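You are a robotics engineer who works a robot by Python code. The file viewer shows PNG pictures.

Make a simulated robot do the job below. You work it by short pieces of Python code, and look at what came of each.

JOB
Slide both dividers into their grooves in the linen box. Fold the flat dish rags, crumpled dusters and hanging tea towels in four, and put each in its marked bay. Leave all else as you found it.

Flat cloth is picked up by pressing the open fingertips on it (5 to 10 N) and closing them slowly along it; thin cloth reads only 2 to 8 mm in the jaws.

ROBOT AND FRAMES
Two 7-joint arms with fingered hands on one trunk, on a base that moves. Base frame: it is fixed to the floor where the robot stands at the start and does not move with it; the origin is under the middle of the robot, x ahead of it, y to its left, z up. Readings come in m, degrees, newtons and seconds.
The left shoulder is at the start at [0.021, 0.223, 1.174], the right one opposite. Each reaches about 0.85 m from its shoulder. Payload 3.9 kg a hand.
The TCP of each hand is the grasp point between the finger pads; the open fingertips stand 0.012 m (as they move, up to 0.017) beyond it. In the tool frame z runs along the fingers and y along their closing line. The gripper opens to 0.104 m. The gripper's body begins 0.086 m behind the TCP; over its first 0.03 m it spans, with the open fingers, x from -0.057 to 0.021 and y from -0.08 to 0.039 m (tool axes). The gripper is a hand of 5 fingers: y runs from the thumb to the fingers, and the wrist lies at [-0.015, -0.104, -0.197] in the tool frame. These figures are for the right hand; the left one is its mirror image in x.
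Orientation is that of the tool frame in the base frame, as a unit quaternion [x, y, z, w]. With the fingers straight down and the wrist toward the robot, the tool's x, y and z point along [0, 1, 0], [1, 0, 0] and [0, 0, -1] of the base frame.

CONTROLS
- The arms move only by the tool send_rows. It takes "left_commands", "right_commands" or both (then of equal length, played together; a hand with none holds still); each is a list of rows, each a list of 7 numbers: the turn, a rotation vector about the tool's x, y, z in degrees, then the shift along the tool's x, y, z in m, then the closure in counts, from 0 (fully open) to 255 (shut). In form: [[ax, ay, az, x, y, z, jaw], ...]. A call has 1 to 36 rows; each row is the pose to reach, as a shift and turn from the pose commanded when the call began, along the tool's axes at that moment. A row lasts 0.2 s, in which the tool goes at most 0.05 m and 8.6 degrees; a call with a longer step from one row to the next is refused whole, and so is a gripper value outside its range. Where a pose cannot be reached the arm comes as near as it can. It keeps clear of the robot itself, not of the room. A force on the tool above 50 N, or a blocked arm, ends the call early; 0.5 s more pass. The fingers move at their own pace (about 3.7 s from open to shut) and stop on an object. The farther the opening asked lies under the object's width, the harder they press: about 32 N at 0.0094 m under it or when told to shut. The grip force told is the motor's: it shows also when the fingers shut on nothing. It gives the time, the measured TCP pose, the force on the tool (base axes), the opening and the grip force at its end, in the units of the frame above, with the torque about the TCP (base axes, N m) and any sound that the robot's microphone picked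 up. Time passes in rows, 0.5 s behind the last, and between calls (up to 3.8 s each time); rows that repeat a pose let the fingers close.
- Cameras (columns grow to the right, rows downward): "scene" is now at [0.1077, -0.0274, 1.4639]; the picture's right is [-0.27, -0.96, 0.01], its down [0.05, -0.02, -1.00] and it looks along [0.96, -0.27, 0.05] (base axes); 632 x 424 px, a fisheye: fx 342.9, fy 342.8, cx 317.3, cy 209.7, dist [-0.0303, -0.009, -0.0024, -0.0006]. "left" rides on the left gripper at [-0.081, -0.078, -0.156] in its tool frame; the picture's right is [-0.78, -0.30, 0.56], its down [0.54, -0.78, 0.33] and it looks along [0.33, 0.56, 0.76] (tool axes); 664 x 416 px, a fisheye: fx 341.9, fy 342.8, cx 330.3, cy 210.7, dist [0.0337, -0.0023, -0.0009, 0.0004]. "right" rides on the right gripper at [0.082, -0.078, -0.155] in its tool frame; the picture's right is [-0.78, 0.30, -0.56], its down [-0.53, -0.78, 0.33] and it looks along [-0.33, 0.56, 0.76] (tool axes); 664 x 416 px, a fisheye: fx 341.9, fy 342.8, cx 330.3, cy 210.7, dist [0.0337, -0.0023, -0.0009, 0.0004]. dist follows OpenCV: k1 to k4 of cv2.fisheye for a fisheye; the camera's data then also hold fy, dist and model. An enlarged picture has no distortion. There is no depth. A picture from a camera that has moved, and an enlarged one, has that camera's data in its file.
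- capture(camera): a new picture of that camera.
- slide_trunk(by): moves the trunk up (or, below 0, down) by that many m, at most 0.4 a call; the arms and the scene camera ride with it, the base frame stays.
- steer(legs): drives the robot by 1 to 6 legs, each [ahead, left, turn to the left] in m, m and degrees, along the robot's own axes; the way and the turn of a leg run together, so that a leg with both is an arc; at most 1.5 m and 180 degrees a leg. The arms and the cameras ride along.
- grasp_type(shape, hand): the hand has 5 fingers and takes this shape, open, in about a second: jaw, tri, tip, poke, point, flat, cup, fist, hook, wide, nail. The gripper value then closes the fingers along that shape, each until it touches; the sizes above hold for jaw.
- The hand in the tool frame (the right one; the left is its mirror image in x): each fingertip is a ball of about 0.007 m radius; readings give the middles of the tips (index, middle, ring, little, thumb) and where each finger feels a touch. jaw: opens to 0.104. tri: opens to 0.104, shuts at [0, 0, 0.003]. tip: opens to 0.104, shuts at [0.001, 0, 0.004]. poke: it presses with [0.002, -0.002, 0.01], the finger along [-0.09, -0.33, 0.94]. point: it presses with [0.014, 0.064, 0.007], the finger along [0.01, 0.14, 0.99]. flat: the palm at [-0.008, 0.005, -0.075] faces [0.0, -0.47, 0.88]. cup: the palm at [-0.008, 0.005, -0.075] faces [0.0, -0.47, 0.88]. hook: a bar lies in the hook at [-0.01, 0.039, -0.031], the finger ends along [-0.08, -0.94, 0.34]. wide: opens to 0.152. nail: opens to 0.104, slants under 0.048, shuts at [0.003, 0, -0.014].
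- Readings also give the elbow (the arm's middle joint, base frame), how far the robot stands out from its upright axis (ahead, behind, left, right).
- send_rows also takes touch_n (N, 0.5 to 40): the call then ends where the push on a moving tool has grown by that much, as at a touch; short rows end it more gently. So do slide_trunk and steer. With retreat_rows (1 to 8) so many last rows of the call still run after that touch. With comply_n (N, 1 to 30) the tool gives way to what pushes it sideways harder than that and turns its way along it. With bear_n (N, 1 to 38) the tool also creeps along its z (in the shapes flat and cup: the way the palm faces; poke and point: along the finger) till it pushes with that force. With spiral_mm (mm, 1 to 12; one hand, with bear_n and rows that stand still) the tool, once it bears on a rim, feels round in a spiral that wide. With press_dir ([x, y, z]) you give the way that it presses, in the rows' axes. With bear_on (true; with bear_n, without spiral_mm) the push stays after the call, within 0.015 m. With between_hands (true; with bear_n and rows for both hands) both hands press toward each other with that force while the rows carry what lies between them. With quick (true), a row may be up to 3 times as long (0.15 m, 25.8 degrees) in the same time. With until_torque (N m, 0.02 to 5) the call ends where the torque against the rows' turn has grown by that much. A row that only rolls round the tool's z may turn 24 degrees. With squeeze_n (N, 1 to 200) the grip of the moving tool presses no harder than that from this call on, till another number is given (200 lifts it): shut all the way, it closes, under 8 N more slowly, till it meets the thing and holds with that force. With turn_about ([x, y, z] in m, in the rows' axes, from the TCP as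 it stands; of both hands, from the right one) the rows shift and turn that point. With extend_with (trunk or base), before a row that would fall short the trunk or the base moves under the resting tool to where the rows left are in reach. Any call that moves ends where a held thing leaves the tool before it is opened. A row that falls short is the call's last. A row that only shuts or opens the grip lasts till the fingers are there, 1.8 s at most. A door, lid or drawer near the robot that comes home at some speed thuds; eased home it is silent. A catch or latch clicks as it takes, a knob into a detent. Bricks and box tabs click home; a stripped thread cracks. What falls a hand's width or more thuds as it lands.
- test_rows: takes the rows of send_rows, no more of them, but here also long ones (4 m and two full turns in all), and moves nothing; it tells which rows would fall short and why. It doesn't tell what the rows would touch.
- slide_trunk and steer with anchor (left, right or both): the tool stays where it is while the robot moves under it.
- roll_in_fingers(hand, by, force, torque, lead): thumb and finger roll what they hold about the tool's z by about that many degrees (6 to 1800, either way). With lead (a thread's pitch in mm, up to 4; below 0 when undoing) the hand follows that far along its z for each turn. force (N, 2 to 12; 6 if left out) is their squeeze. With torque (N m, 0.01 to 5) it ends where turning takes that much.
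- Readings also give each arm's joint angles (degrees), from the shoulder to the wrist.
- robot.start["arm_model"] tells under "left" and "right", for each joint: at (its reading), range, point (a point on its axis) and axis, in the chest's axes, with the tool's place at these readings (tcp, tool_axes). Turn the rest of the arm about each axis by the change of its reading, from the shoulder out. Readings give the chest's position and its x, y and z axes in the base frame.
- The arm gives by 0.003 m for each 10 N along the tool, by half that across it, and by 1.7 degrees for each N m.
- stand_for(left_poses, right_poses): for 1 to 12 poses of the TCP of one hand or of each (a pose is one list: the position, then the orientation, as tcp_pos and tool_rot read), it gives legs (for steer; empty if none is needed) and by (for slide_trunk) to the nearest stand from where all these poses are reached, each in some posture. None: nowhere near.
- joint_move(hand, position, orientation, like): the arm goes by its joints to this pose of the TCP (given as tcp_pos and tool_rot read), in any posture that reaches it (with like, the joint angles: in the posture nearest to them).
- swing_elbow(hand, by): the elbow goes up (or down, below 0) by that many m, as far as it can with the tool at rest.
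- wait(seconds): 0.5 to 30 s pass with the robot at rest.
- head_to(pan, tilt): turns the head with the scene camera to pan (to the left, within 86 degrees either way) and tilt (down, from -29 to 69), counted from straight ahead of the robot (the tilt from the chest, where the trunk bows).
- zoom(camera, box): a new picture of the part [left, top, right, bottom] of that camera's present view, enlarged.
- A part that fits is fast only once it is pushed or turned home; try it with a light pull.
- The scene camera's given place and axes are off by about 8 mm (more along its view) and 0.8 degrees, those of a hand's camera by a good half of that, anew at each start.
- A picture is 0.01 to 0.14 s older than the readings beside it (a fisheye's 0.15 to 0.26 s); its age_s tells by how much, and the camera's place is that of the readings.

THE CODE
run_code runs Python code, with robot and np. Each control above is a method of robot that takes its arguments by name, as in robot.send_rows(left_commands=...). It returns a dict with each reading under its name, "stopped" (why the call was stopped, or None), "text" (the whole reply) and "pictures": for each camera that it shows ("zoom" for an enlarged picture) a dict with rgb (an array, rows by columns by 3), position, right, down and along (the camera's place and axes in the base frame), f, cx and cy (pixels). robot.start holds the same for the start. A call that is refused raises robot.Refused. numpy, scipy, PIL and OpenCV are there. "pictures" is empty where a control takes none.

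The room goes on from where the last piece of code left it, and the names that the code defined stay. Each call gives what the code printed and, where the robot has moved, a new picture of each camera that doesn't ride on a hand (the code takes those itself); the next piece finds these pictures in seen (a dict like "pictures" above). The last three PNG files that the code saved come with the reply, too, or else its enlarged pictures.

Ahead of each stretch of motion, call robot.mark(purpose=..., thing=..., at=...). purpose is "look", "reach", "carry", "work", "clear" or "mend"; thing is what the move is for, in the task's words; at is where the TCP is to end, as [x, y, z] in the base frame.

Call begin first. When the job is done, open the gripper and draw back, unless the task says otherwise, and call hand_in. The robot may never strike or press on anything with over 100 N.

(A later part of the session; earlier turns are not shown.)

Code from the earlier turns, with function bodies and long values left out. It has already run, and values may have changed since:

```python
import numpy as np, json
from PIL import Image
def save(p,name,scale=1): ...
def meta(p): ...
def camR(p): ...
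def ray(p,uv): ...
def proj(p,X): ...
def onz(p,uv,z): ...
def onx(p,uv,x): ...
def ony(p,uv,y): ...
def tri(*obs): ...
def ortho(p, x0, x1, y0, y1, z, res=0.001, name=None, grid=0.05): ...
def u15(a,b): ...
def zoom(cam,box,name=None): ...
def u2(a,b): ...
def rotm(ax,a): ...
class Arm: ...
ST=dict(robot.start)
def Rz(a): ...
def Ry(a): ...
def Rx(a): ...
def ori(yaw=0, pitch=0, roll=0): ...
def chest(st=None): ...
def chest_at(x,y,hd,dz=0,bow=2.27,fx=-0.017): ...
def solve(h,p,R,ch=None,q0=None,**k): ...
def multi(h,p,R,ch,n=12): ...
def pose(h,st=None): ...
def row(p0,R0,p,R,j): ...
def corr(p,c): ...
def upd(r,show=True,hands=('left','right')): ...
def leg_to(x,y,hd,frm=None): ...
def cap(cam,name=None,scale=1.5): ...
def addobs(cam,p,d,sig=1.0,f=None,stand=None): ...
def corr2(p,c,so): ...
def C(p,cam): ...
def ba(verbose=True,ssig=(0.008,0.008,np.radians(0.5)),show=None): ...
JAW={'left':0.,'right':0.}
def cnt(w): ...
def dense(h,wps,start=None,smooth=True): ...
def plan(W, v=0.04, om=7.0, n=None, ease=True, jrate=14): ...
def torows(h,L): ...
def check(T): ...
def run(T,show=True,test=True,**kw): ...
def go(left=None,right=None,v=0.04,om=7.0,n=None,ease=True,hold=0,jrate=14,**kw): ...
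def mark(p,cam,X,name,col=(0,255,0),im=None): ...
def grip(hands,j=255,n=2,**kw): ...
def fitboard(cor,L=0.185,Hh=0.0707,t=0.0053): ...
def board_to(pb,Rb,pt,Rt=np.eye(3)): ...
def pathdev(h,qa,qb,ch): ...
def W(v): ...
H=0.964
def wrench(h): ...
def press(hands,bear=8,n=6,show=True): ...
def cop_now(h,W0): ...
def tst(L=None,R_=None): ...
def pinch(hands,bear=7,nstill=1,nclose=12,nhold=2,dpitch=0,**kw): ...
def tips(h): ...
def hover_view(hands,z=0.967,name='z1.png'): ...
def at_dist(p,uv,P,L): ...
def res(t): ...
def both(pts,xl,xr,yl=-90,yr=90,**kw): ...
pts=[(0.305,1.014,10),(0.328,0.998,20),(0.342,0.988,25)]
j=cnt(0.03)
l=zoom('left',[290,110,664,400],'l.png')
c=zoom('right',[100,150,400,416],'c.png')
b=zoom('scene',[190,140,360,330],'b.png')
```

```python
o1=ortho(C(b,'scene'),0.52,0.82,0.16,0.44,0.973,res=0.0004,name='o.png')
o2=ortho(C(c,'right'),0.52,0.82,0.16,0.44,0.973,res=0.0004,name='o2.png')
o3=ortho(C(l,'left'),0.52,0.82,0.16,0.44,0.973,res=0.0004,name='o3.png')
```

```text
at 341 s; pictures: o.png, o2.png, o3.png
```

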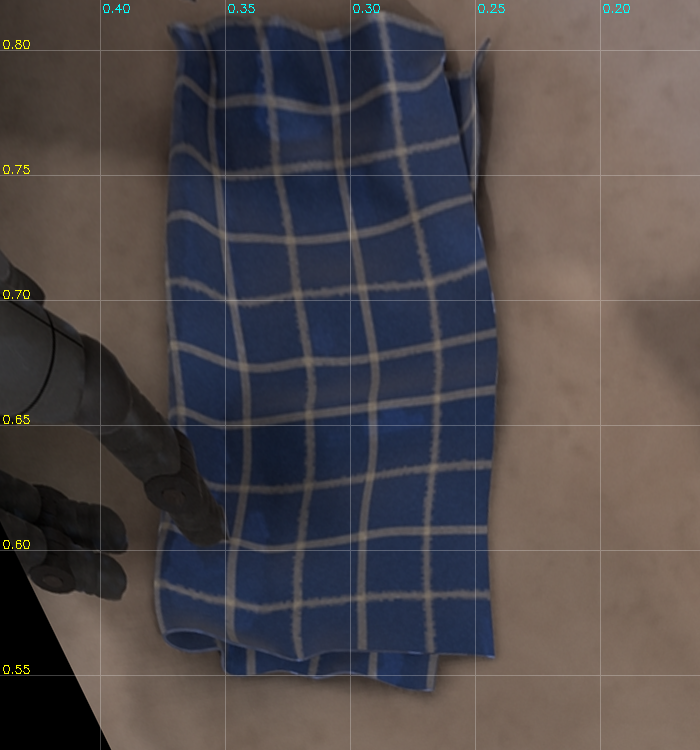

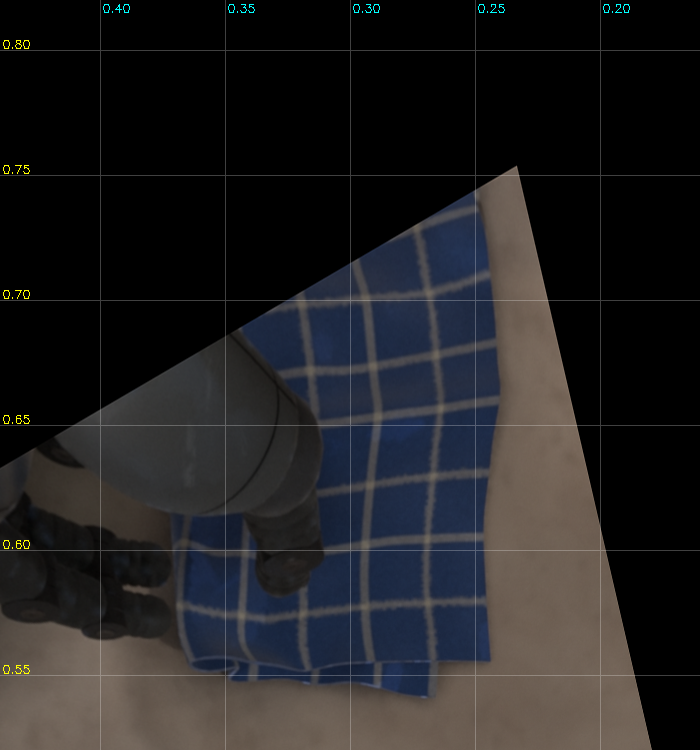

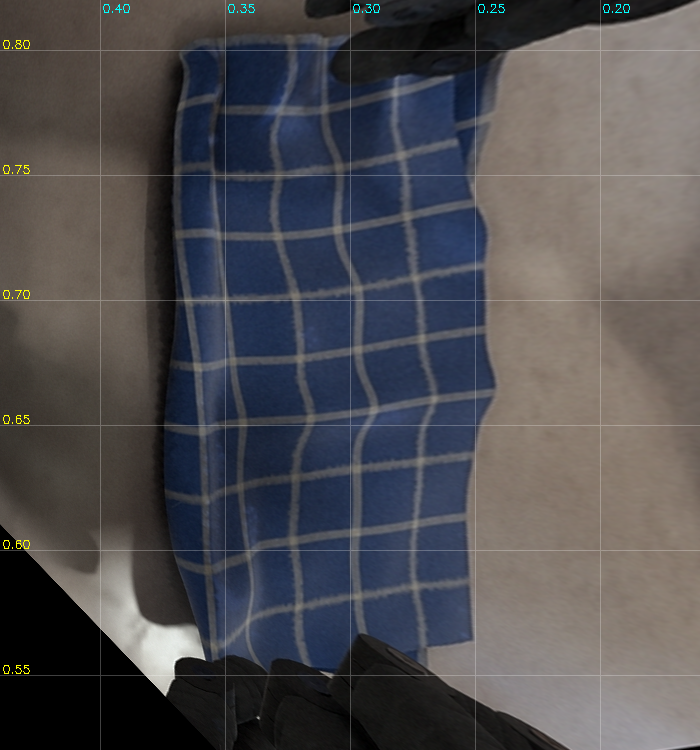

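```python
SPH=np.array([[0,0.02,-0.01,0.015],[0,-0.02,-0.01,0.013],[0,0.04,-0.04,0.015],[-0.015,0.04,-0.045,0.018],[-0.04,0.02,-0.065,0.02],[-0.03,-0.003,-0.062,0.012],[-0.017,0.008,-0.09,0.04],[-0.017,-0.04,-0.12,0.041],[0,-0.045,-0.05,0.021],[-0.015,-0.075,-0.16,0.042],[-0.015,-0.104,-0.197,0.05],[0.086,-0.085,-0.163,0.028],[0.04,-0.09,-0.178,0.015]])
def spheres(h,p,R,el=None):
    S=SPH.copy()
    if h=='left': S[:,0]*=-1
    X=np.c_[S[:,:3]@R.T+np.array(p),S[:,3]]
    if el is not None:
        w=X[10,:3]; X=np.vstack([X]+[np.r_[w+(el-w)*t,0.047] for t in np.linspace(0.12,1,8)])
    return X
BOXW=[(0.545,0.92,0.456,0.466,1.026),(0.545,0.553,0.456,0.91,1.026),(0.912,0.92,0.456,0.91,1.026),(0.545,0.92,0.90,0.91,1.026),(0.552,0.912,0.655,0.662,1.044),(0.729,0.735,0.466,0.655,1.044)]
def boxdist(X):
    d=9
    for x0,x1,y0,y1,z1 in BOXW:
        q=np.c_[np.maximum(np.maximum(x0-X[:,0],X[:,0]-x1),0),np.maximum(np.maximum(y0-X[:,1],X[:,1]-y1),0),np.maximum(X[:,2]-z1,0)]
        d=min(d,(np.linalg.norm(q,axis=1)-X[:,3]).min())
    return d
def clearance(T,ch=None,verbose=True):
    N=len(next(iter(T.values()))); out=[]; q={h:ST[h+'_joint angles'] for h in('left','right')}
    for i in range(N):
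        X={};err=0
        for h in('left','right'):
            p,R=(T[h][i][:2] if h in T else pose(h))
            q[h],e,a,el=solve(h,p,R,ch,q0=q[h]); err=max(err,e); X[h]=spheres(h,p,R,el)
        D=np.linalg.norm(X['left'][:,None,:3]-X['right'][None,:,:3],axis=2)-X['left'][:,None,3]-X['right'][None,:,3]
        k=np.unravel_index(D.argmin(),D.shape); A=np.vstack([X['left'][2:],X['right'][2:]])
        out.append((D.min(),k[0],k[1],min(boxdist(X['left']),boxdist(X['right'])),(A[:,2]-A[:,3]).min()-H,(1.14-A[:,0]-A[:,3]).min(),err))
    o=np.array(out)
    if verbose: i=o[:,0].argmin(); print('rows',N,'hands %.3f (row %d, spheres %d/%d) box %.3f (row %d) top %.3f wall %.3f ik %.4f'%(o[i,0],i,o[i,1],o[i,2],o[:,3].min(),o[:,3].argmin(),o[:,4].min(),o[:,5].min(),o[:,6].max()))
    return o
j=cnt(0.05)
W={'left':[((0.765,0.37,1.08),ori(-70,8,-5),j),((0.70,0.375,1.08),ori(-20,0,-22),j),((0.671,0.358,1.03),ori(4,0.4,-28),j),((0.671,0.356,0.992),ori(4,0.4,-28),j)],
   'right':[((0.575,0.30,1.08),ori(70,-8,5),j),((0.63,0.23,1.08),ori(25,0,22),j),((0.677,0.262,1.03),ori(4,0.4,28),j),((0.677,0.266,0.992),ori(4,0.4,28),j)]}
T=plan(W); o=clearance(T); print(o[:,0].round(3)); print(tst(W['left'],W['right']))
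```

```text
rows 19 hands 0.035 (row 18, spheres 11/11) box 0.013 (row 18) top 0.043 wall 0.305 ik 0.0000
[0.062 0.082 0.085 0.091 0.097 0.105 0.113 0.117 0.115 0.116 0.116 0.117 0.119 0.116 0.088 0.061 0.043 0.037 0.035]
every row is in reach
at 341 s; pictures: scene
```

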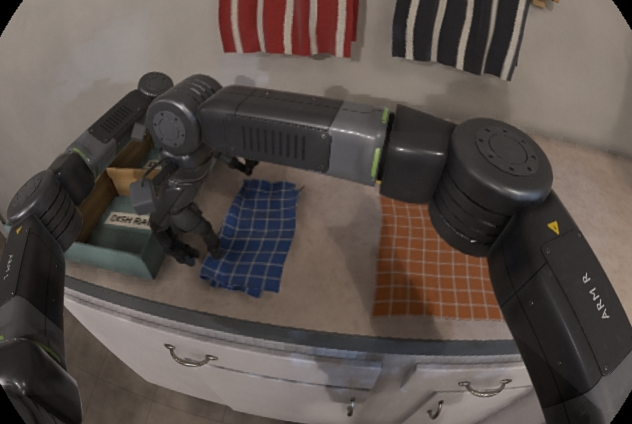

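```python
robot.mark(purpose='reach',thing='blue dish rag, middle line of the half',at=[0.677,0.268,0.98])
r=go(left=[((0.765,0.365,1.075),ori(-72,8,-4))],right=[((0.575,0.30,1.075),ori(72,-8,5))],v=0.035)
for h in('left','right'):
    r=upd(robot.grasp_type(shape='tip',hand=h),hands=[h]); JAW[h]=0; print(ST[h+'_fingertips'])
```

```text
t 343.5 stopped: None base [0.2036, 0.1272, 0.1] chest [0.1849, 0.1271, 1.1818]
  left [0.7646 0.364  1.075 ] ypr [-72.    8.2  -3.9] F [0.2, -0.4, 0.0] M [0.06, 0.01, -0.03] w 0.0295 g 0.0 q [97.6, 46.8, -85.4, 65.6, 128.2, -74.8, -54.0] el [0.46, 0.573, 1.206]
  right [0.5748 0.2997 1.075 ] ypr [72.3 -8.2  5. ] F [0.3, -0.3, -0.2] M [0.04, 0.04, 0.0] w 0.0307 g 0.1 q [103.4, 0.8, -84.5, 86.5, 97.7, -67.2, 16.9] el [0.544, -0.083, 1.248]
  | left joints allow a turn about the tool's z of: [40.0, -200.0]
  | right joints allow a turn about the tool's z of: [80.0, -80.0]
t 344.4 stopped: None base [0.2036, 0.1272, 0.1] chest [0.185, 0.1271, 1.1818]
  left [0.7646 0.3643 1.0749] ypr [-72.    8.2  -3.9] F [0.2, -0.4, 0.0] M [0.05, 0.02, -0.03] w 0.1033 g 0.1 q [97.6, 46.8, -85.4, 65.6, 128.2, -74.8, -54.0] el [0.46, 0.573, 1.206]
[[-0.001, 0.0579, 0.0033], [0.0091, -0.0039, -0.0441], [0.025, -0.0066, -0.0547], [0.0357, -0.0081, -0.0621], [0.0, -0.0589, 0.0018]]
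t 345.3 stopped: None base [0.2036, 0.1272, 0.1] chest [0.185, 0.1271, 1.1818]
  right [0.5748 0.2998 1.0749] ypr [72.3 -8.2  5. ] F [0.3, -0.1, -0.3] M [0.03, 0.03, 0.0] w 0.0999 g 0.1 q [103.4, 0.8, -84.5, 86.4, 97.7, -67.1, 16.9] el [0.544, -0.083, 1.248]
[[0.0008, 0.0557, 0.0032], [-0.0094, -0.0046, -0.044], [-0.0246, -0.007, -0.0551], [-0.0354, -0.0087, -0.0619], [0.0007, -0.0583, 0.0018]]
at 345 s; pictures: scene
```

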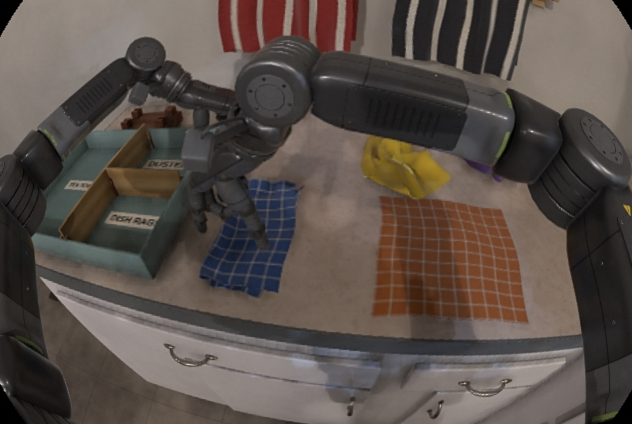

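```python
j=cnt(0.05)
RL=ori(4,0.4,-24); RR=ori(4,0.4,32)
W={'left':[((0.70,0.375,1.075),ori(-20,0,-19),j),((0.671,0.364,1.03),RL,j),((0.671,0.358,0.992),RL,j)],
   'right':[((0.63,0.23,1.075),ori(25,0,25),j),((0.677,0.252,1.03),RR,j),((0.677,0.262,0.992),RR,j)]}
T=plan(W); o=clearance(T)
r=run(T); hv=hover_view(['left','right'],z=0.971); s=zoom('scene',[120,20,440,340],'s.png')
```

```text
rows 17 hands 0.041 (row 16, spheres 11/11) box 0.015 (row 16) top 0.040 wall 0.311 ik 0.0000
t 349.9 stopped: None base [0.2036, 0.1272, 0.1] chest [0.1842, 0.1268, 1.1813]
  left [0.6716 0.3593 0.9925] ypr [  3.6   0.5 -24.1] F [0.1, -0.1, 0.1] M [0.01, 0.0, -0.03] w 0.0504 g 0.0 q [104.9, 71.8, -107.5, 120.1, 68.1, -44.5, 69.9] el [0.341, 0.653, 1.201]
  right [0.6766 0.2618 0.9919] ypr [ 4.   0.2 32.3] F [0.3, -0.5, 0.0] M [0.05, 0.07, 0.03] w 0.0502 g 0.1 q [90.1, 15.3, -93.2, 102.4, 46.9, -57.8, 107.5] el [0.544, -0.166, 1.169]
  | left joints allow a turn about the tool's z of: [20.0, -160.0]
  | right joints allow a turn about the tool's z of: [120.0, -210.0]
left tips on top [[0.7043, 0.3599], [0.6386, 0.3562]]
right tips on top [[0.7078, 0.2662], [0.6437, 0.2615]]
at 350 s; pictures: scene, z1.png, s.png
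```

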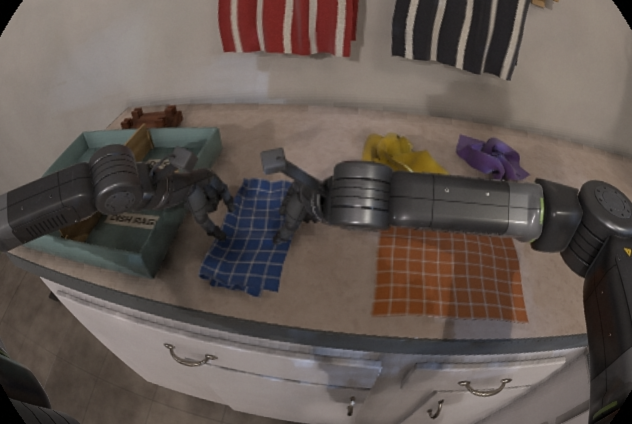

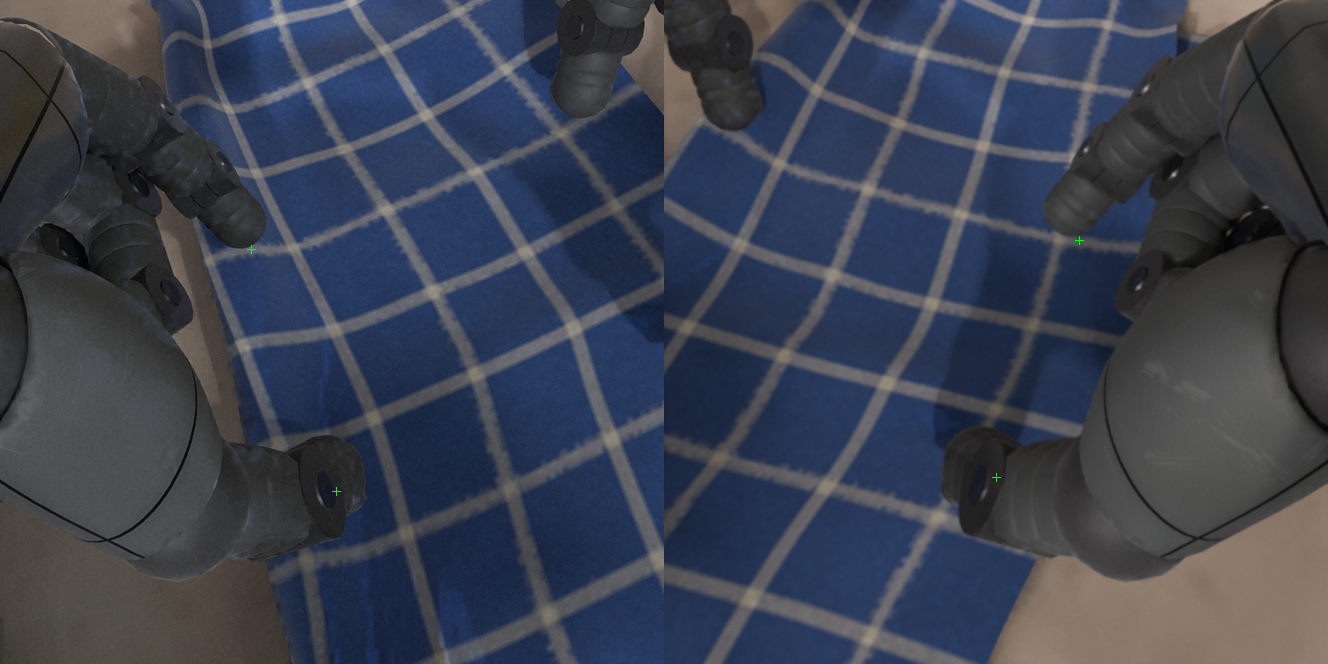

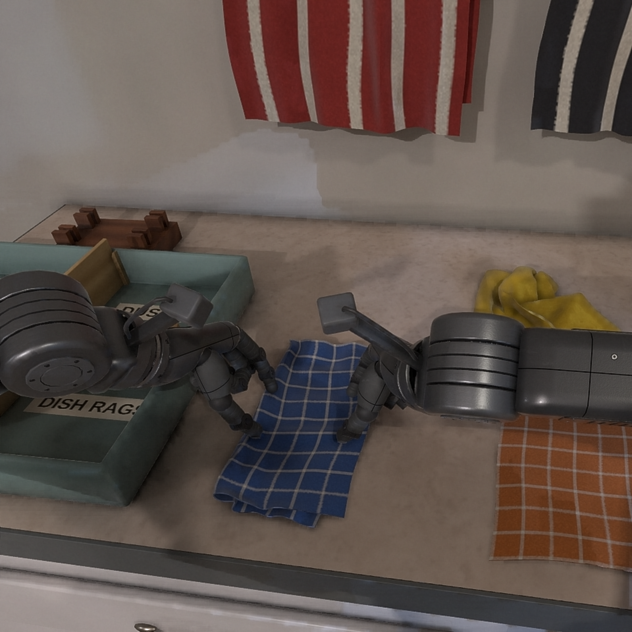

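```python
robot.mark(purpose='work',thing='blue dish rag, second fold',at=[0.677,0.27,0.98])
cp=press(['left','right'],bear=6,n=7)
```

```text
t 351.9 stopped: None base [0.2036, 0.1272, 0.1] chest [0.1837, 0.1267, 1.1814]
  left [0.6717 0.3527 0.9788] ypr [  3.6   0.5 -24.1] F [0.3, 0.5, 4.7] M [0.05, 0.21, -0.04] w 0.05 g 0.0 q [102.6, 70.7, -107.8, 120.1, 64.7, -43.4, 72.7] el [0.348, 0.651, 1.198]
  right [0.6763 0.2709 0.9788] ypr [ 4.   0.2 32.3] F [0.4, -1.0, 1.6] M [0.06, 0.12, 0.06] w 0.05 g 0.0 q [88.4, 13.7, -93.7, 100.8, 44.9, -57.4, 108.1] el [0.545, -0.156, 1.159]
  | left_mean force: [0.37, -0.07, 1.32]
  | right_mean force: [0.33, -0.47, 0.29]
  | left joints allow a turn about the tool's z of: [20.0, -130.0]
  | right joints allow a turn about the tool's z of: [120.0, -360.0]
left F [0.2 0.6 4.6] centre of pressure (tool x,y) [ 0.0104 -0.045 ] tips [[0.0, 0.0326, 0.0036], [0.0092, -0.0038, -0.0466], [0.0249, -0.0078, -0.0568], [0.0357, -0.0081, -0.0621], [0.0002, -0.0332, 0.0029]]
right F [ 0.1 -0.5  1.6] centre of pressure (tool x,y) [ 0.0072 -0.0307] tips [[0.0, 0.0314, 0.0041], [-0.0092, -0.0042, -0.0472], [-0.0247, -0.0068, -0.0561], [-0.0354, -0.0087, -0.0619], [0.0003, -0.0329, 0.0032]]
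at 352 s; pictures: scene
```

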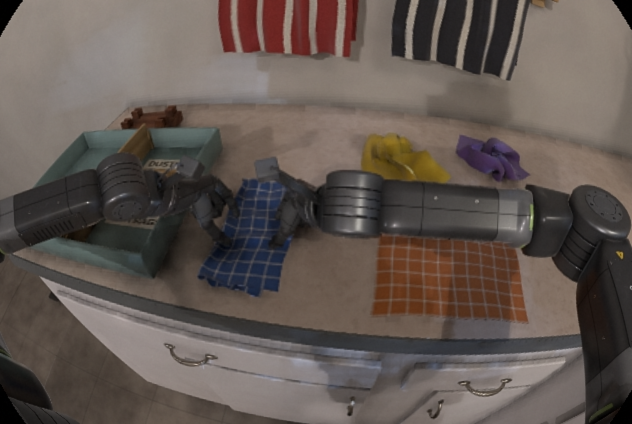

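```python
W0={'left':(np.array([0.1,-0.1,0.1]),np.array([0.01,0,-0.03])),'right':(np.array([0.3,-0.5,0]),np.array([0.05,0.07,0.03]))}
def press2(hands,dp,bear=7,n=3):
    r=upd(robot.send_rows(**{h+'_commands':[[-dp[h],0,0,0,0,0,float(JAW[h])]]*n for h in hands},bear_n=bear),True,hands)
    for h in hands:
        F,M=wrench(h); F=F-W0[h][0]; M=M-W0[h][1]; p,R=pose(h)
        c=np.array([-M[1],M[0],0])/max(F[2],0.5); print(h,'F',F.round(1),'cop',(R.T@c)[:2].round(4))
press2(['left','right'],{'left':-0.8,'right':-0.6})
```

```text
t 353.0 stopped: None base [0.2036, 0.1272, 0.1] chest [0.1831, 0.1264, 1.1814]
  left [0.6722 0.352  0.9782] ypr [  3.7  -0.1 -23.8] F [0.1, 0.7, 4.8] M [0.02, -0.04, 0.0] w 0.0505 g 0.1 q [102.7, 70.2, -107.8, 119.7, 65.3, -43.9, 72.5] el [0.351, 0.65, 1.199]
  right [0.6756 0.2724 0.9784] ypr [ 4.  -0.2 32.4] F [0.6, -1.2, 6.2] M [0.05, 0.07, 0.04] w 0.05 g 0.0 q [88.3, 13.4, -93.5, 100.4, 45.4, -57.4, 107.8] el [0.545, -0.155, 1.159]
  | left_mean force: [0.25, 1.07, 5.38]
  | left_touch: [[0.0049, 0.0347, 0.0107], -, -, -, -]
  | right_mean force: [0.66, -1.39, 5.41]
  | left joints allow a turn about the tool's z of: [20.0, -160.0]
  | right joints allow a turn about the tool's z of: [130.0, -180.0]
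left F [0.  0.8 4.7] cop [0.0014 0.0086]
right F [ 0.3 -0.7  6.2] cop [0. 0.]
at 353 s; pictures: scene
```

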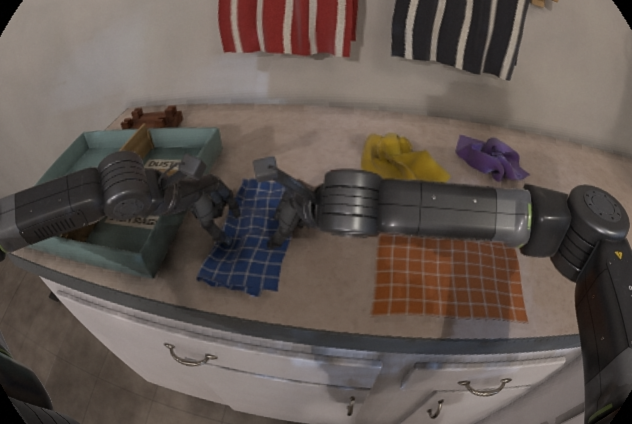

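```python
r=pinch(['left','right'],bear=6,nstill=1,nclose=10,nhold=2,dpitch={'left':0.15,'right':0},squeeze_n=15)
a=zoom('left',[280,120,560,400]); c=zoom('right',[110,120,390,400]); Image.fromarray(np.hstack([a['rgb'],c['rgb']])).save('z1.png')
b=zoom('scene',[175,165,335,315],'b.png')
```

```text
t 359.0 stopped: None base [0.2036, 0.1273, 0.1] chest [0.1826, 0.1267, 1.1814]
  left [0.6712 0.3514 0.9764] ypr [  3.7  -0.5 -24. ] F [-0.2, 0.8, 6.8] M [0.02, 0.07, -0.03] w 0.0116 g 14.9 q [102.3, 70.1, -107.6, 119.6, 65.3, -43.8, 72.6] el [0.351, 0.649, 1.198]
  right [0.6752 0.2748 0.9766] ypr [ 4.1 -0.2 32.5] F [0.0, -0.3, 7.0] M [0.08, 0.11, 0.03] w 0.0086 g 14.7 q [87.9, 13.1, -93.5, 100.0, 45.0, -57.3, 107.8] el [0.545, -0.153, 1.156]
  | left_mean force: [0.12, 0.24, 6.21]
  | right_mean force: [0.15, -0.72, 6.07]
  | left joints allow a turn about the tool's z of: [20.0, -160.0]
  | right joints allow a turn about the tool's z of: [130.0, -170.0]
left tips [-0.0028, 0.0085, 0.0018] [-0.003, -0.0074, 0.0008]
right tips [0.0028, 0.0078, 0.0032] [0.0028, -0.0077, 0.0016]
at 359 s; pictures: scene, z1.png, b.png
```

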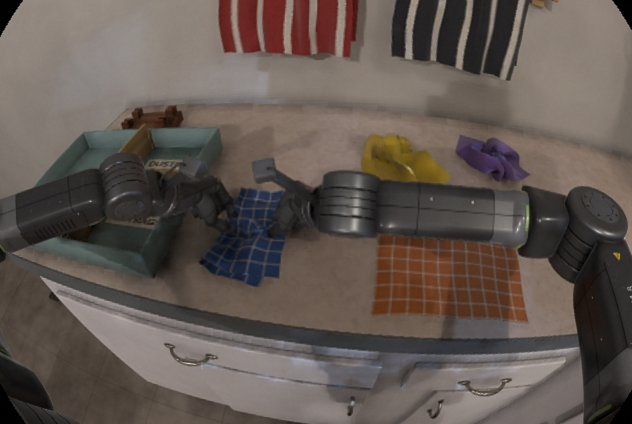

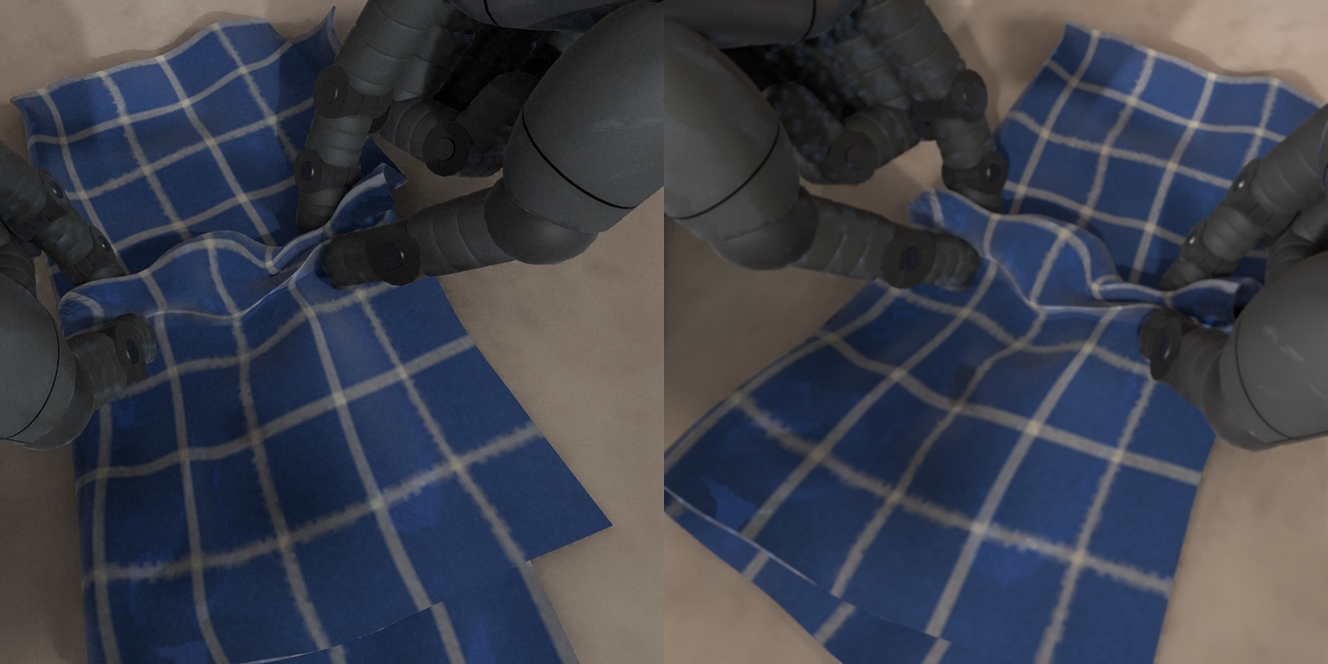

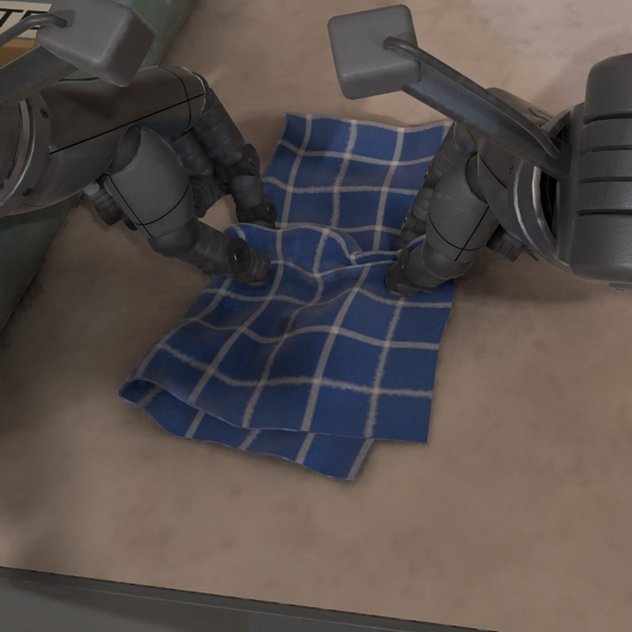

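```python
RL=ori(2,0,-26); RR=ori(2,0,29)
W={'left':[((0.671,0.353,1.03),pose('left')[1]),((0.66,0.375,1.12),RL)],'right':[((0.675,0.273,1.03),pose('right')[1]),((0.663,0.294,1.12),RR)]}
T=plan(W,v=0.025); o=clearance(T); r=run(T)
a=zoom('left',[280,120,560,400]); c=zoom('right',[110,120,390,400]); Image.fromarray(np.hstack([a['rgb'],c['rgb']])).save('z1.png')
b=zoom('scene',[165,125,325,275],'b.png')
```

```text
rows 8 hands 0.023 (row 7, spheres 11/11) box 0.021 (row 0) top 0.034 wall 0.404 ik 0.0000
t 361.5 stopped: None base [0.2036, 0.1272, 0.1] chest [0.1841, 0.1271, 1.1815]
  left [0.6602 0.3747 1.1176] ypr [  1.6   0.  -25.9] F [0.4, -0.7, -0.3] M [0.03, 0.04, -0.02] w 0.0113 g 15.6 q [115.3, 74.0, -95.7, 116.4, 91.2, -59.5, 55.8] el [0.324, 0.657, 1.222]
  right [0.6637 0.2936 1.1164] ypr [ 1.9  0.3 28.5] F [0.1, 0.0, 0.0] M [0.04, 0.05, 0.01] w 0.0051 g 15.2 q [103.6, 7.3, -84.3, 96.5, 63.2, -71.0, 103.0] el [0.543, -0.12, 1.249]
  | left joints allow a turn about the tool's z of: [190.0, -160.0]
  | right joints allow a turn about the tool's z of: [100.0, -160.0]
at 363 s; pictures: scene, z1.png, b.png
```

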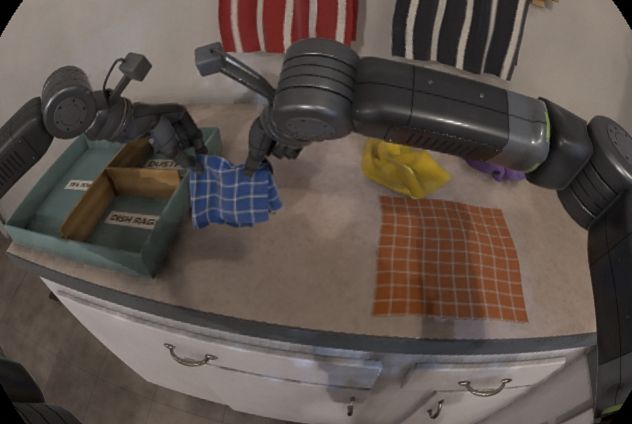

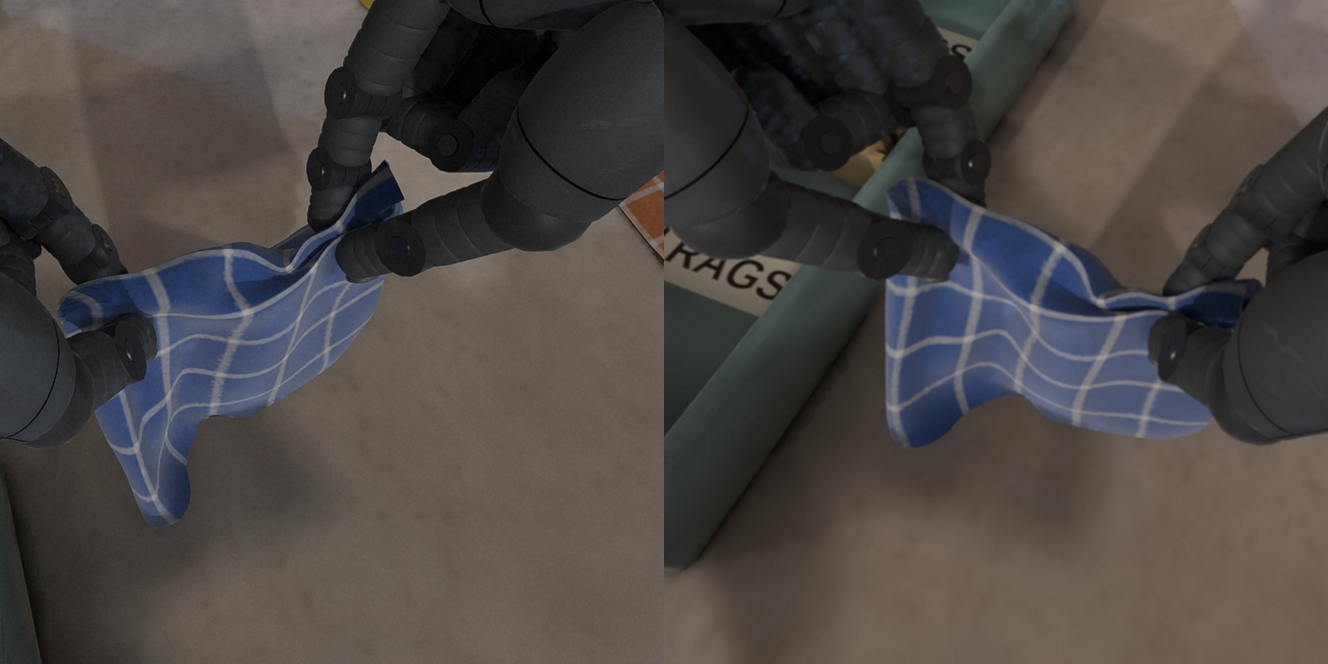

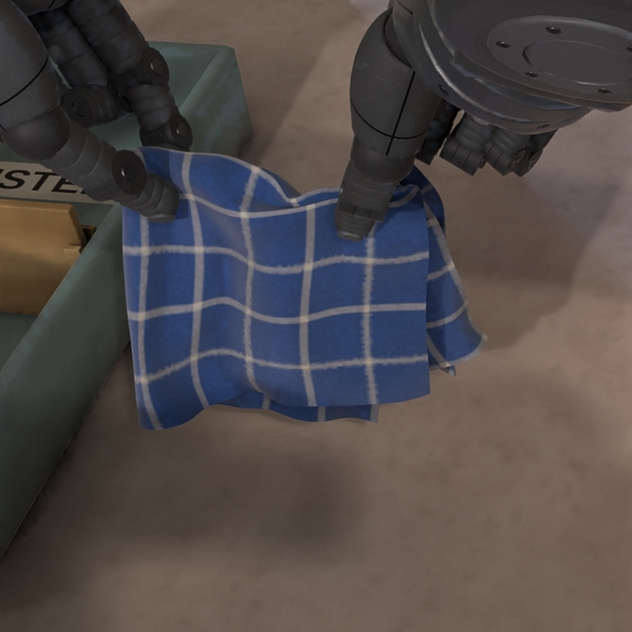

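```python
B=C(b,'scene');A=C(a,'left');Rr=C(c,'right')
print(tri((B,(147,429)),(A,(160,526)),(Rr,(245,446))), tri((B,(429,396)),(Rr,(546,425))))
print(pose('left')[0],pose('right')[0])
ch=chest_at(0.06,0.355,0,dz=0.005)
def pairx(x,z,p,yc=0.561,half=0.0405):
    return (np.array([x,yc+half,z]),ori(0,p,-26),255),(np.array([x,yc-half,z]),ori(0,p,29),255)
path=[(0.517,1.117,0),(0.55,1.085,-4),(0.60,1.058,-10),(0.645,1.045,-15),(0.668,1.04,-17)]
T={'left':[pairx(*p)[0] for p in path],'right':[pairx(*p)[1] for p in path]}
o=clearance(T,ch); print(o.round(3))
```

```text
(array([0.6114, 0.3824, 1.0294]), [0.0011, 0.0024, 0.003]) (array([0.6618, 0.2758, 1.0144]), [0.0013, 0.0013])
[0.6602 0.3747 1.1176] [0.6637 0.2936 1.1164]
rows 5 hands 0.023 (row 3, spheres 11/11) box 0.002 (row 4) top 0.077 wall 0.403 ik 0.0000
[[ 0.023 11.    11.     0.082  0.167  0.565  0.   ]
 [ 0.023 11.    11.     0.054  0.132  0.53   0.   ]
 [ 0.023 11.    11.     0.027  0.101  0.477  0.   ]
 [ 0.023 11.    11.     0.013  0.084  0.428  0.   ]
 [ 0.023 11.    11.     0.002  0.077  0.403  0.   ]]
at 363 s; pictures: none, as the robot has not moved
```

```python
robot.mark(purpose='carry',thing='blue dish rag to the DISH RAGS bay',at=[0.668,0.515,1.046])
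r=upd(robot.steer(legs=[[-0.125,0.03,0],[-0.02,0.191,0]]))
path=[(0.55,1.088,-4),(0.60,1.062,-10),(0.645,1.05,-14),(0.668,1.046,-15)]
W={'left':[pairx(*p,yc=0.555)[0] for p in path],'right':[pairx(*p,yc=0.555)[1] for p in path]}
T=plan(W,v=0.025); o=clearance(T); r=run(T)
a=zoom('left',[280,120,560,400]); c=zoom('right',[110,120,390,400]); Image.fromarray(np.hstack([a['rgb'],c['rgb']])).save('z1.png')
s=cap('scene','s.png',2)
```

```text
t 365.6 stopped: None base [0.0534, 0.3429, -0.0] chest [0.0373, 0.3457, 1.1815]
  left [0.5131 0.5946 1.1168] ypr [  1.7   0.1 -26. ] F [0.4, -0.5, -0.1] M [0.04, 0.04, 0.0] w 0.0113 g 15.1 q [115.2, 74.2, -95.8, 116.3, 91.2, -59.4, 55.7] el [0.176, 0.875, 1.222]
  right [0.5165 0.5137 1.1159] ypr [ 2.   0.1 28.6] F [0.0, 0.1, 0.1] M [0.03, 0.06, 0.01] w 0.0051 g 14.9 q [103.5, 7.2, -84.2, 96.4, 63.3, -70.8, 103.0] el [0.397, 0.098, 1.248]
rows 9 hands 0.022 (row 0, spheres 11/11) box 0.009 (row 8) top 0.085 wall 0.405 ik 0.0000
t 368.5 stopped: None base [0.0534, 0.3428, -0.0] chest [0.039, 0.3442, 1.1816]
  left [0.668  0.5936 1.0461] ypr [ -0.1 -15.  -26.1] F [0.5, -0.4, 0.1] M [0.06, 0.06, -0.03] w 0.0111 g 14.8 q [102.1, 44.6, -97.0, 65.8, 108.5, -63.4, 30.0] el [0.32, 0.781, 1.222]
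  right [0.6688 0.5134 1.0464] ypr [ -0.1 -15.1  28.9] F [0.4, -0.4, -0.3] M [0.07, 0.07, 0.03] w 0.0052 g 15.1 q [94.3, -8.7, -80.6, 40.6, 81.3, -63.9, 63.0] el [0.397, 0.188, 1.197]
  | left joints allow a turn about the tool's z of: [60.0, -80.0]
  | right joints allow a turn about the tool's z of: [20.0, -60.0]
at 368 s; pictures: scene, z1.png, s.png
```

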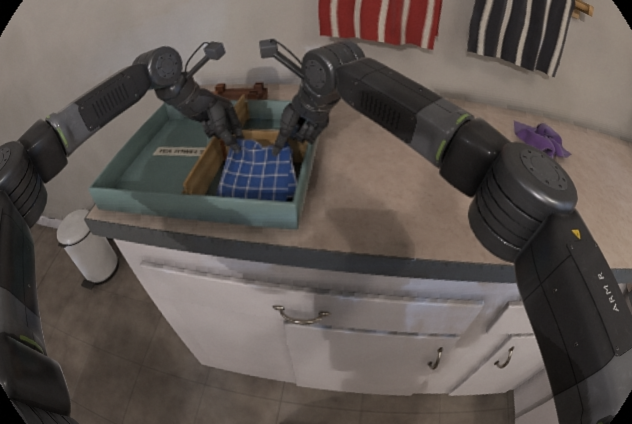

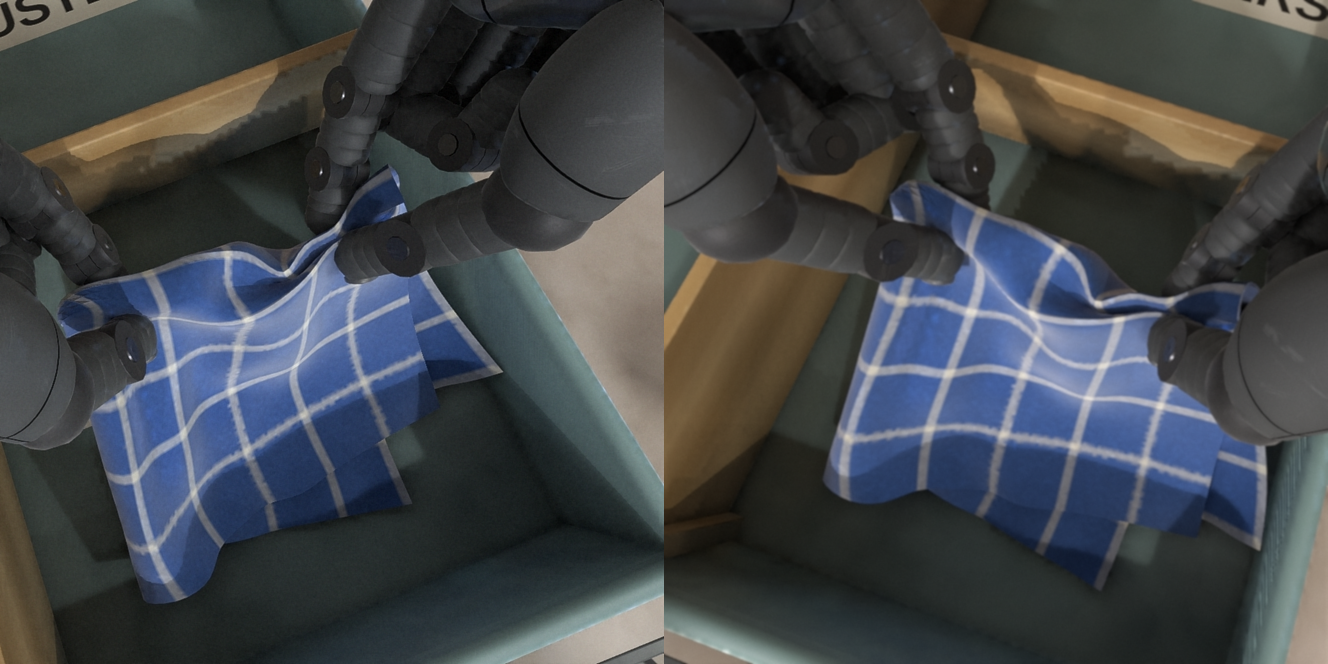

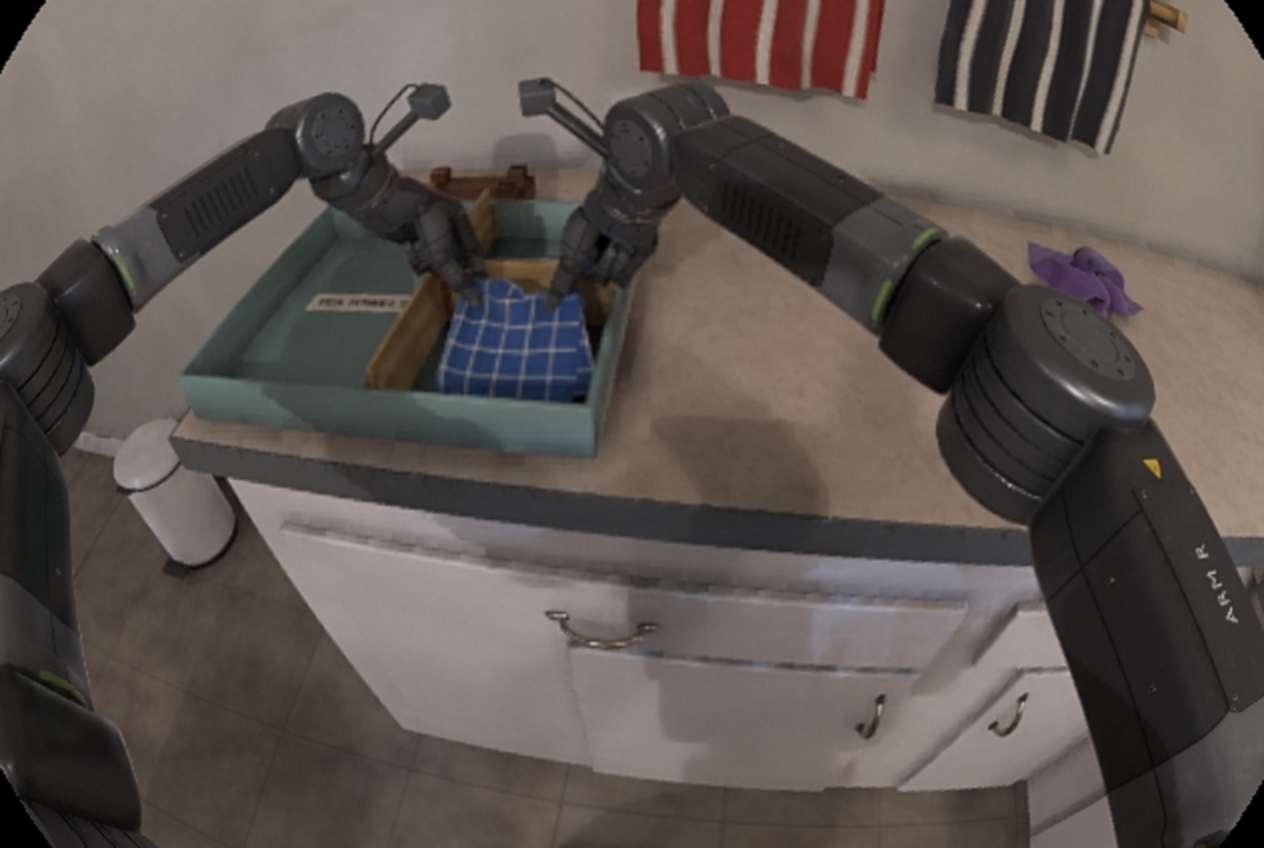

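```python
SPH[11,3]=0.023
best=[]
for x in(0.665,0.675,0.685):
  for p in(-15,-5,5,15):
    for rl,rr in((-26,29),(-20,29),(-16,33),(-12,36)):
      for yc in(0.555,0.56):
        for z in np.arange(0.995,1.06,0.002):
            XL=spheres('left',(x,yc+0.0405,z),ori(0,p,rl)); XR=spheres('right',(x,yc-0.0405,z),ori(0,p,rr))
            if min(boxdist(XL),boxdist(XR))>=0.007:
                D=(np.linalg.norm(XL[:,None,:3]-XR[None,:,:3],axis=2)-XL[:,None,3]-XR[None,:,3]).min()
                best.append((x,p,rl,rr,yc,round(z,3),round(D,3))); break
for x in(0.665,0.675,0.685):
    for p in (-15,-5,5,15): print(sorted([q for q in best if q[0]==x and q[1]==p],key=lambda q:q[5])[:2])
```

```text
[(0.665, -15, -26, 29, 0.555, np.float64(1.043), np.float64(0.033)), (0.665, -15, -26, 29, 0.56, np.float64(1.043), np.float64(0.033))]
[(0.665, -5, -20, 29, 0.555, np.float64(1.029), np.float64(0.014)), (0.665, -5, -20, 29, 0.56, np.float64(1.029), np.float64(0.014))]
[(0.665, 5, -16, 33, 0.555, np.float64(1.019), np.float64(0.014)), (0.665, 5, -16, 33, 0.56, np.float64(1.019), np.float64(0.014))]
[(0.665, 15, -16, 33, 0.555, np.float64(1.017), np.float64(0.014)), (0.665, 15, -16, 33, 0.56, np.float64(1.017), np.float64(0.014))]
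[(0.675, -15, -26, 29, 0.555, np.float64(1.049), np.float64(0.033)), (0.675, -15, -26, 29, 0.56, np.float64(1.049), np.float64(0.033))]
[(0.675, -5, -26, 29, 0.555, np.float64(1.039), np.float64(0.033)), (0.675, -5, -26, 29, 0.56, np.float64(1.039), np.float64(0.033))]
[(0.675, 5, -20, 29, 0.555, np.float64(1.027), np.float64(0.014)), (0.675, 5, -20, 29, 0.56, np.float64(1.027), np.float64(0.014))]
[(0.675, 15, -16, 33, 0.555, np.float64(1.017), np.float64(0.014)), (0.675, 15, -16, 33, 0.56, np.float64(1.017), np.float64(0.014))]
[(0.685, -15, -26, 29, 0.555, np.float64(1.049), np.float64(0.033)), (0.685, -15, -26, 29, 0.56, np.float64(1.049), np.float64(0.033))]
[(0.685, -5, -26, 29, 0.555, np.float64(1.041), np.float64(0.033)), (0.685, -5, -26, 29, 0.56, np.float64(1.041), np.float64(0.033))]
[(0.685, 5, -26, 29, 0.555, np.float64(1.033), np.float64(0.033)), (0.685, 5, -26, 29, 0.56, np.float64(1.033), np.float64(0.033))]
[(0.685, 15, -20, 29, 0.555, np.float64(1.025), np.float64(0.014)), (0.685, 15, -20, 29, 0.56, np.float64(1.025), np.float64(0.014))]
at 368 s; pictures: none, as the robot has not moved
```

```python
robot.mark(purpose='clear',thing='blue dish rag',at=[0.68,0.51,1.10])
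j=cnt(0.032)
def pj(x,z,p,j,yc=0.555,half=0.0405): 
    L,R_=pairx(x,z,p,yc,half); return (L[0],L[1],j),(R_[0],R_[1],j)
path=[(0.672,1.047,-15,cnt(0.012)),(0.682,1.052,-15,j),(0.684,1.085,-12,j)]
W={'left':[pj(*p)[0] for p in path],'right':[pj(*p)[1] for p in path]}
T=plan(W,v=0.02); o=clearance(T); r=run(T)
a=zoom('left',[280,120,560,400]); c=zoom('right',[110,120,390,400]); Image.fromarray(np.hstack([a['rgb'],c['rgb']])).save('z1.png')
b=zoom('scene',[190,110,330,230],'b.png')
```

```text
rows 9 hands 0.032 (row 0, spheres 11/11) box 0.007 (row 3) top 0.085 wall 0.391 ik 0.0000
t 370.6 stopped: None base [0.0534, 0.3428, -0.0] chest [0.0388, 0.3441, 1.1823]
  left [0.6845 0.5957 1.0849] ypr [ -0.  -12.2 -25.7] F [0.5, -0.2, 0.3] M [0.04, 0.06, -0.05] w 0.0307 g 0.1 q [104.3, 42.3, -94.7, 61.2, 108.0, -65.7, 28.1] el [0.326, 0.771, 1.235]
  right [0.6839 0.5141 1.0849] ypr [ -0.  -11.9  29.2] F [0.2, -0.4, 0.0] M [0.04, 0.06, 0.0] w 0.0296 g 0.0 q [98.6, -11.1, -81.7, 34.6, 84.7, -63.1, 59.2] el [0.392, 0.201, 1.221]
  | left joints allow a turn about the tool's z of: [50.0, -70.0]
  | right joints allow a turn about the tool's z of: [10.0, -50.0]
at 371 s; pictures: scene, z1.png, b.png
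```

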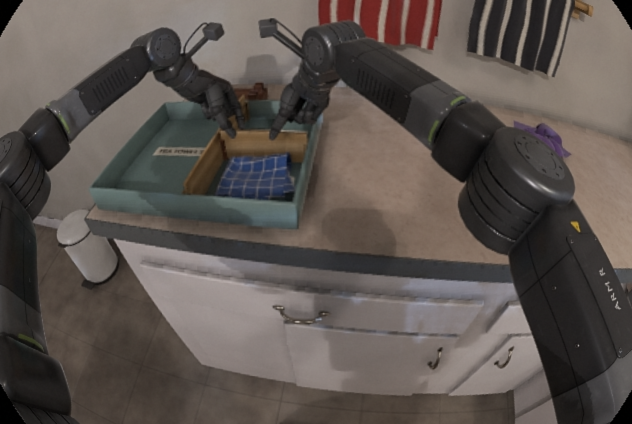

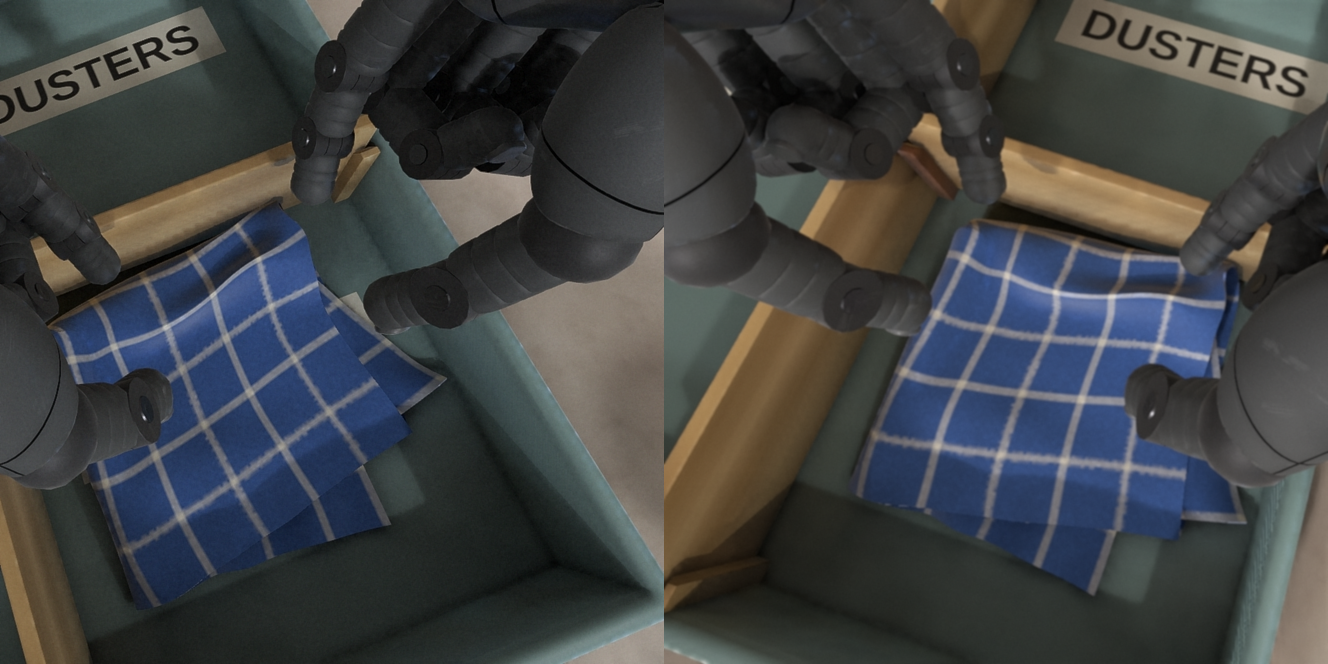

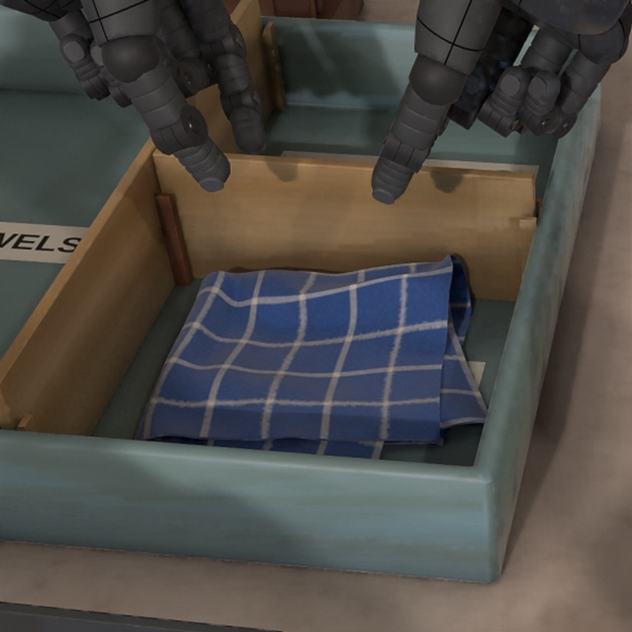

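```python
A=C(a,'left');Rr=C(c,'right')
for nm,ua,uc in[('top',(407,437),(1177-664,540)),('second',(390,525),(1093-664,594)),('low',(447,379),(1246-664,523)),('near-left',(137,608),(852-664,495)),('far-right',(282,200),(1232-664,268))]:
    print(nm,tri((A,ua),(Rr,uc)))
o=ortho(A,0.55,0.75,0.45,0.67,0.982,res=0.0004,name='o.png')
```

```text
top (array([0.6138, 0.495 , 0.974 ]), [0.0004, 0.0004])
second (array([0.5869, 0.5205, 0.9835]), [0.0007, 0.0007])
low (array([0.6296, 0.4703, 0.982 ]), [0.0008, 0.0008])
near-left (array([0.5894, 0.6287, 0.9774]), [0.0019, 0.0019])
far-right (array([0.7237, 0.5081, 1.0078]), [0.0005, 0.0005])
at 371 s; pictures: o.png
```

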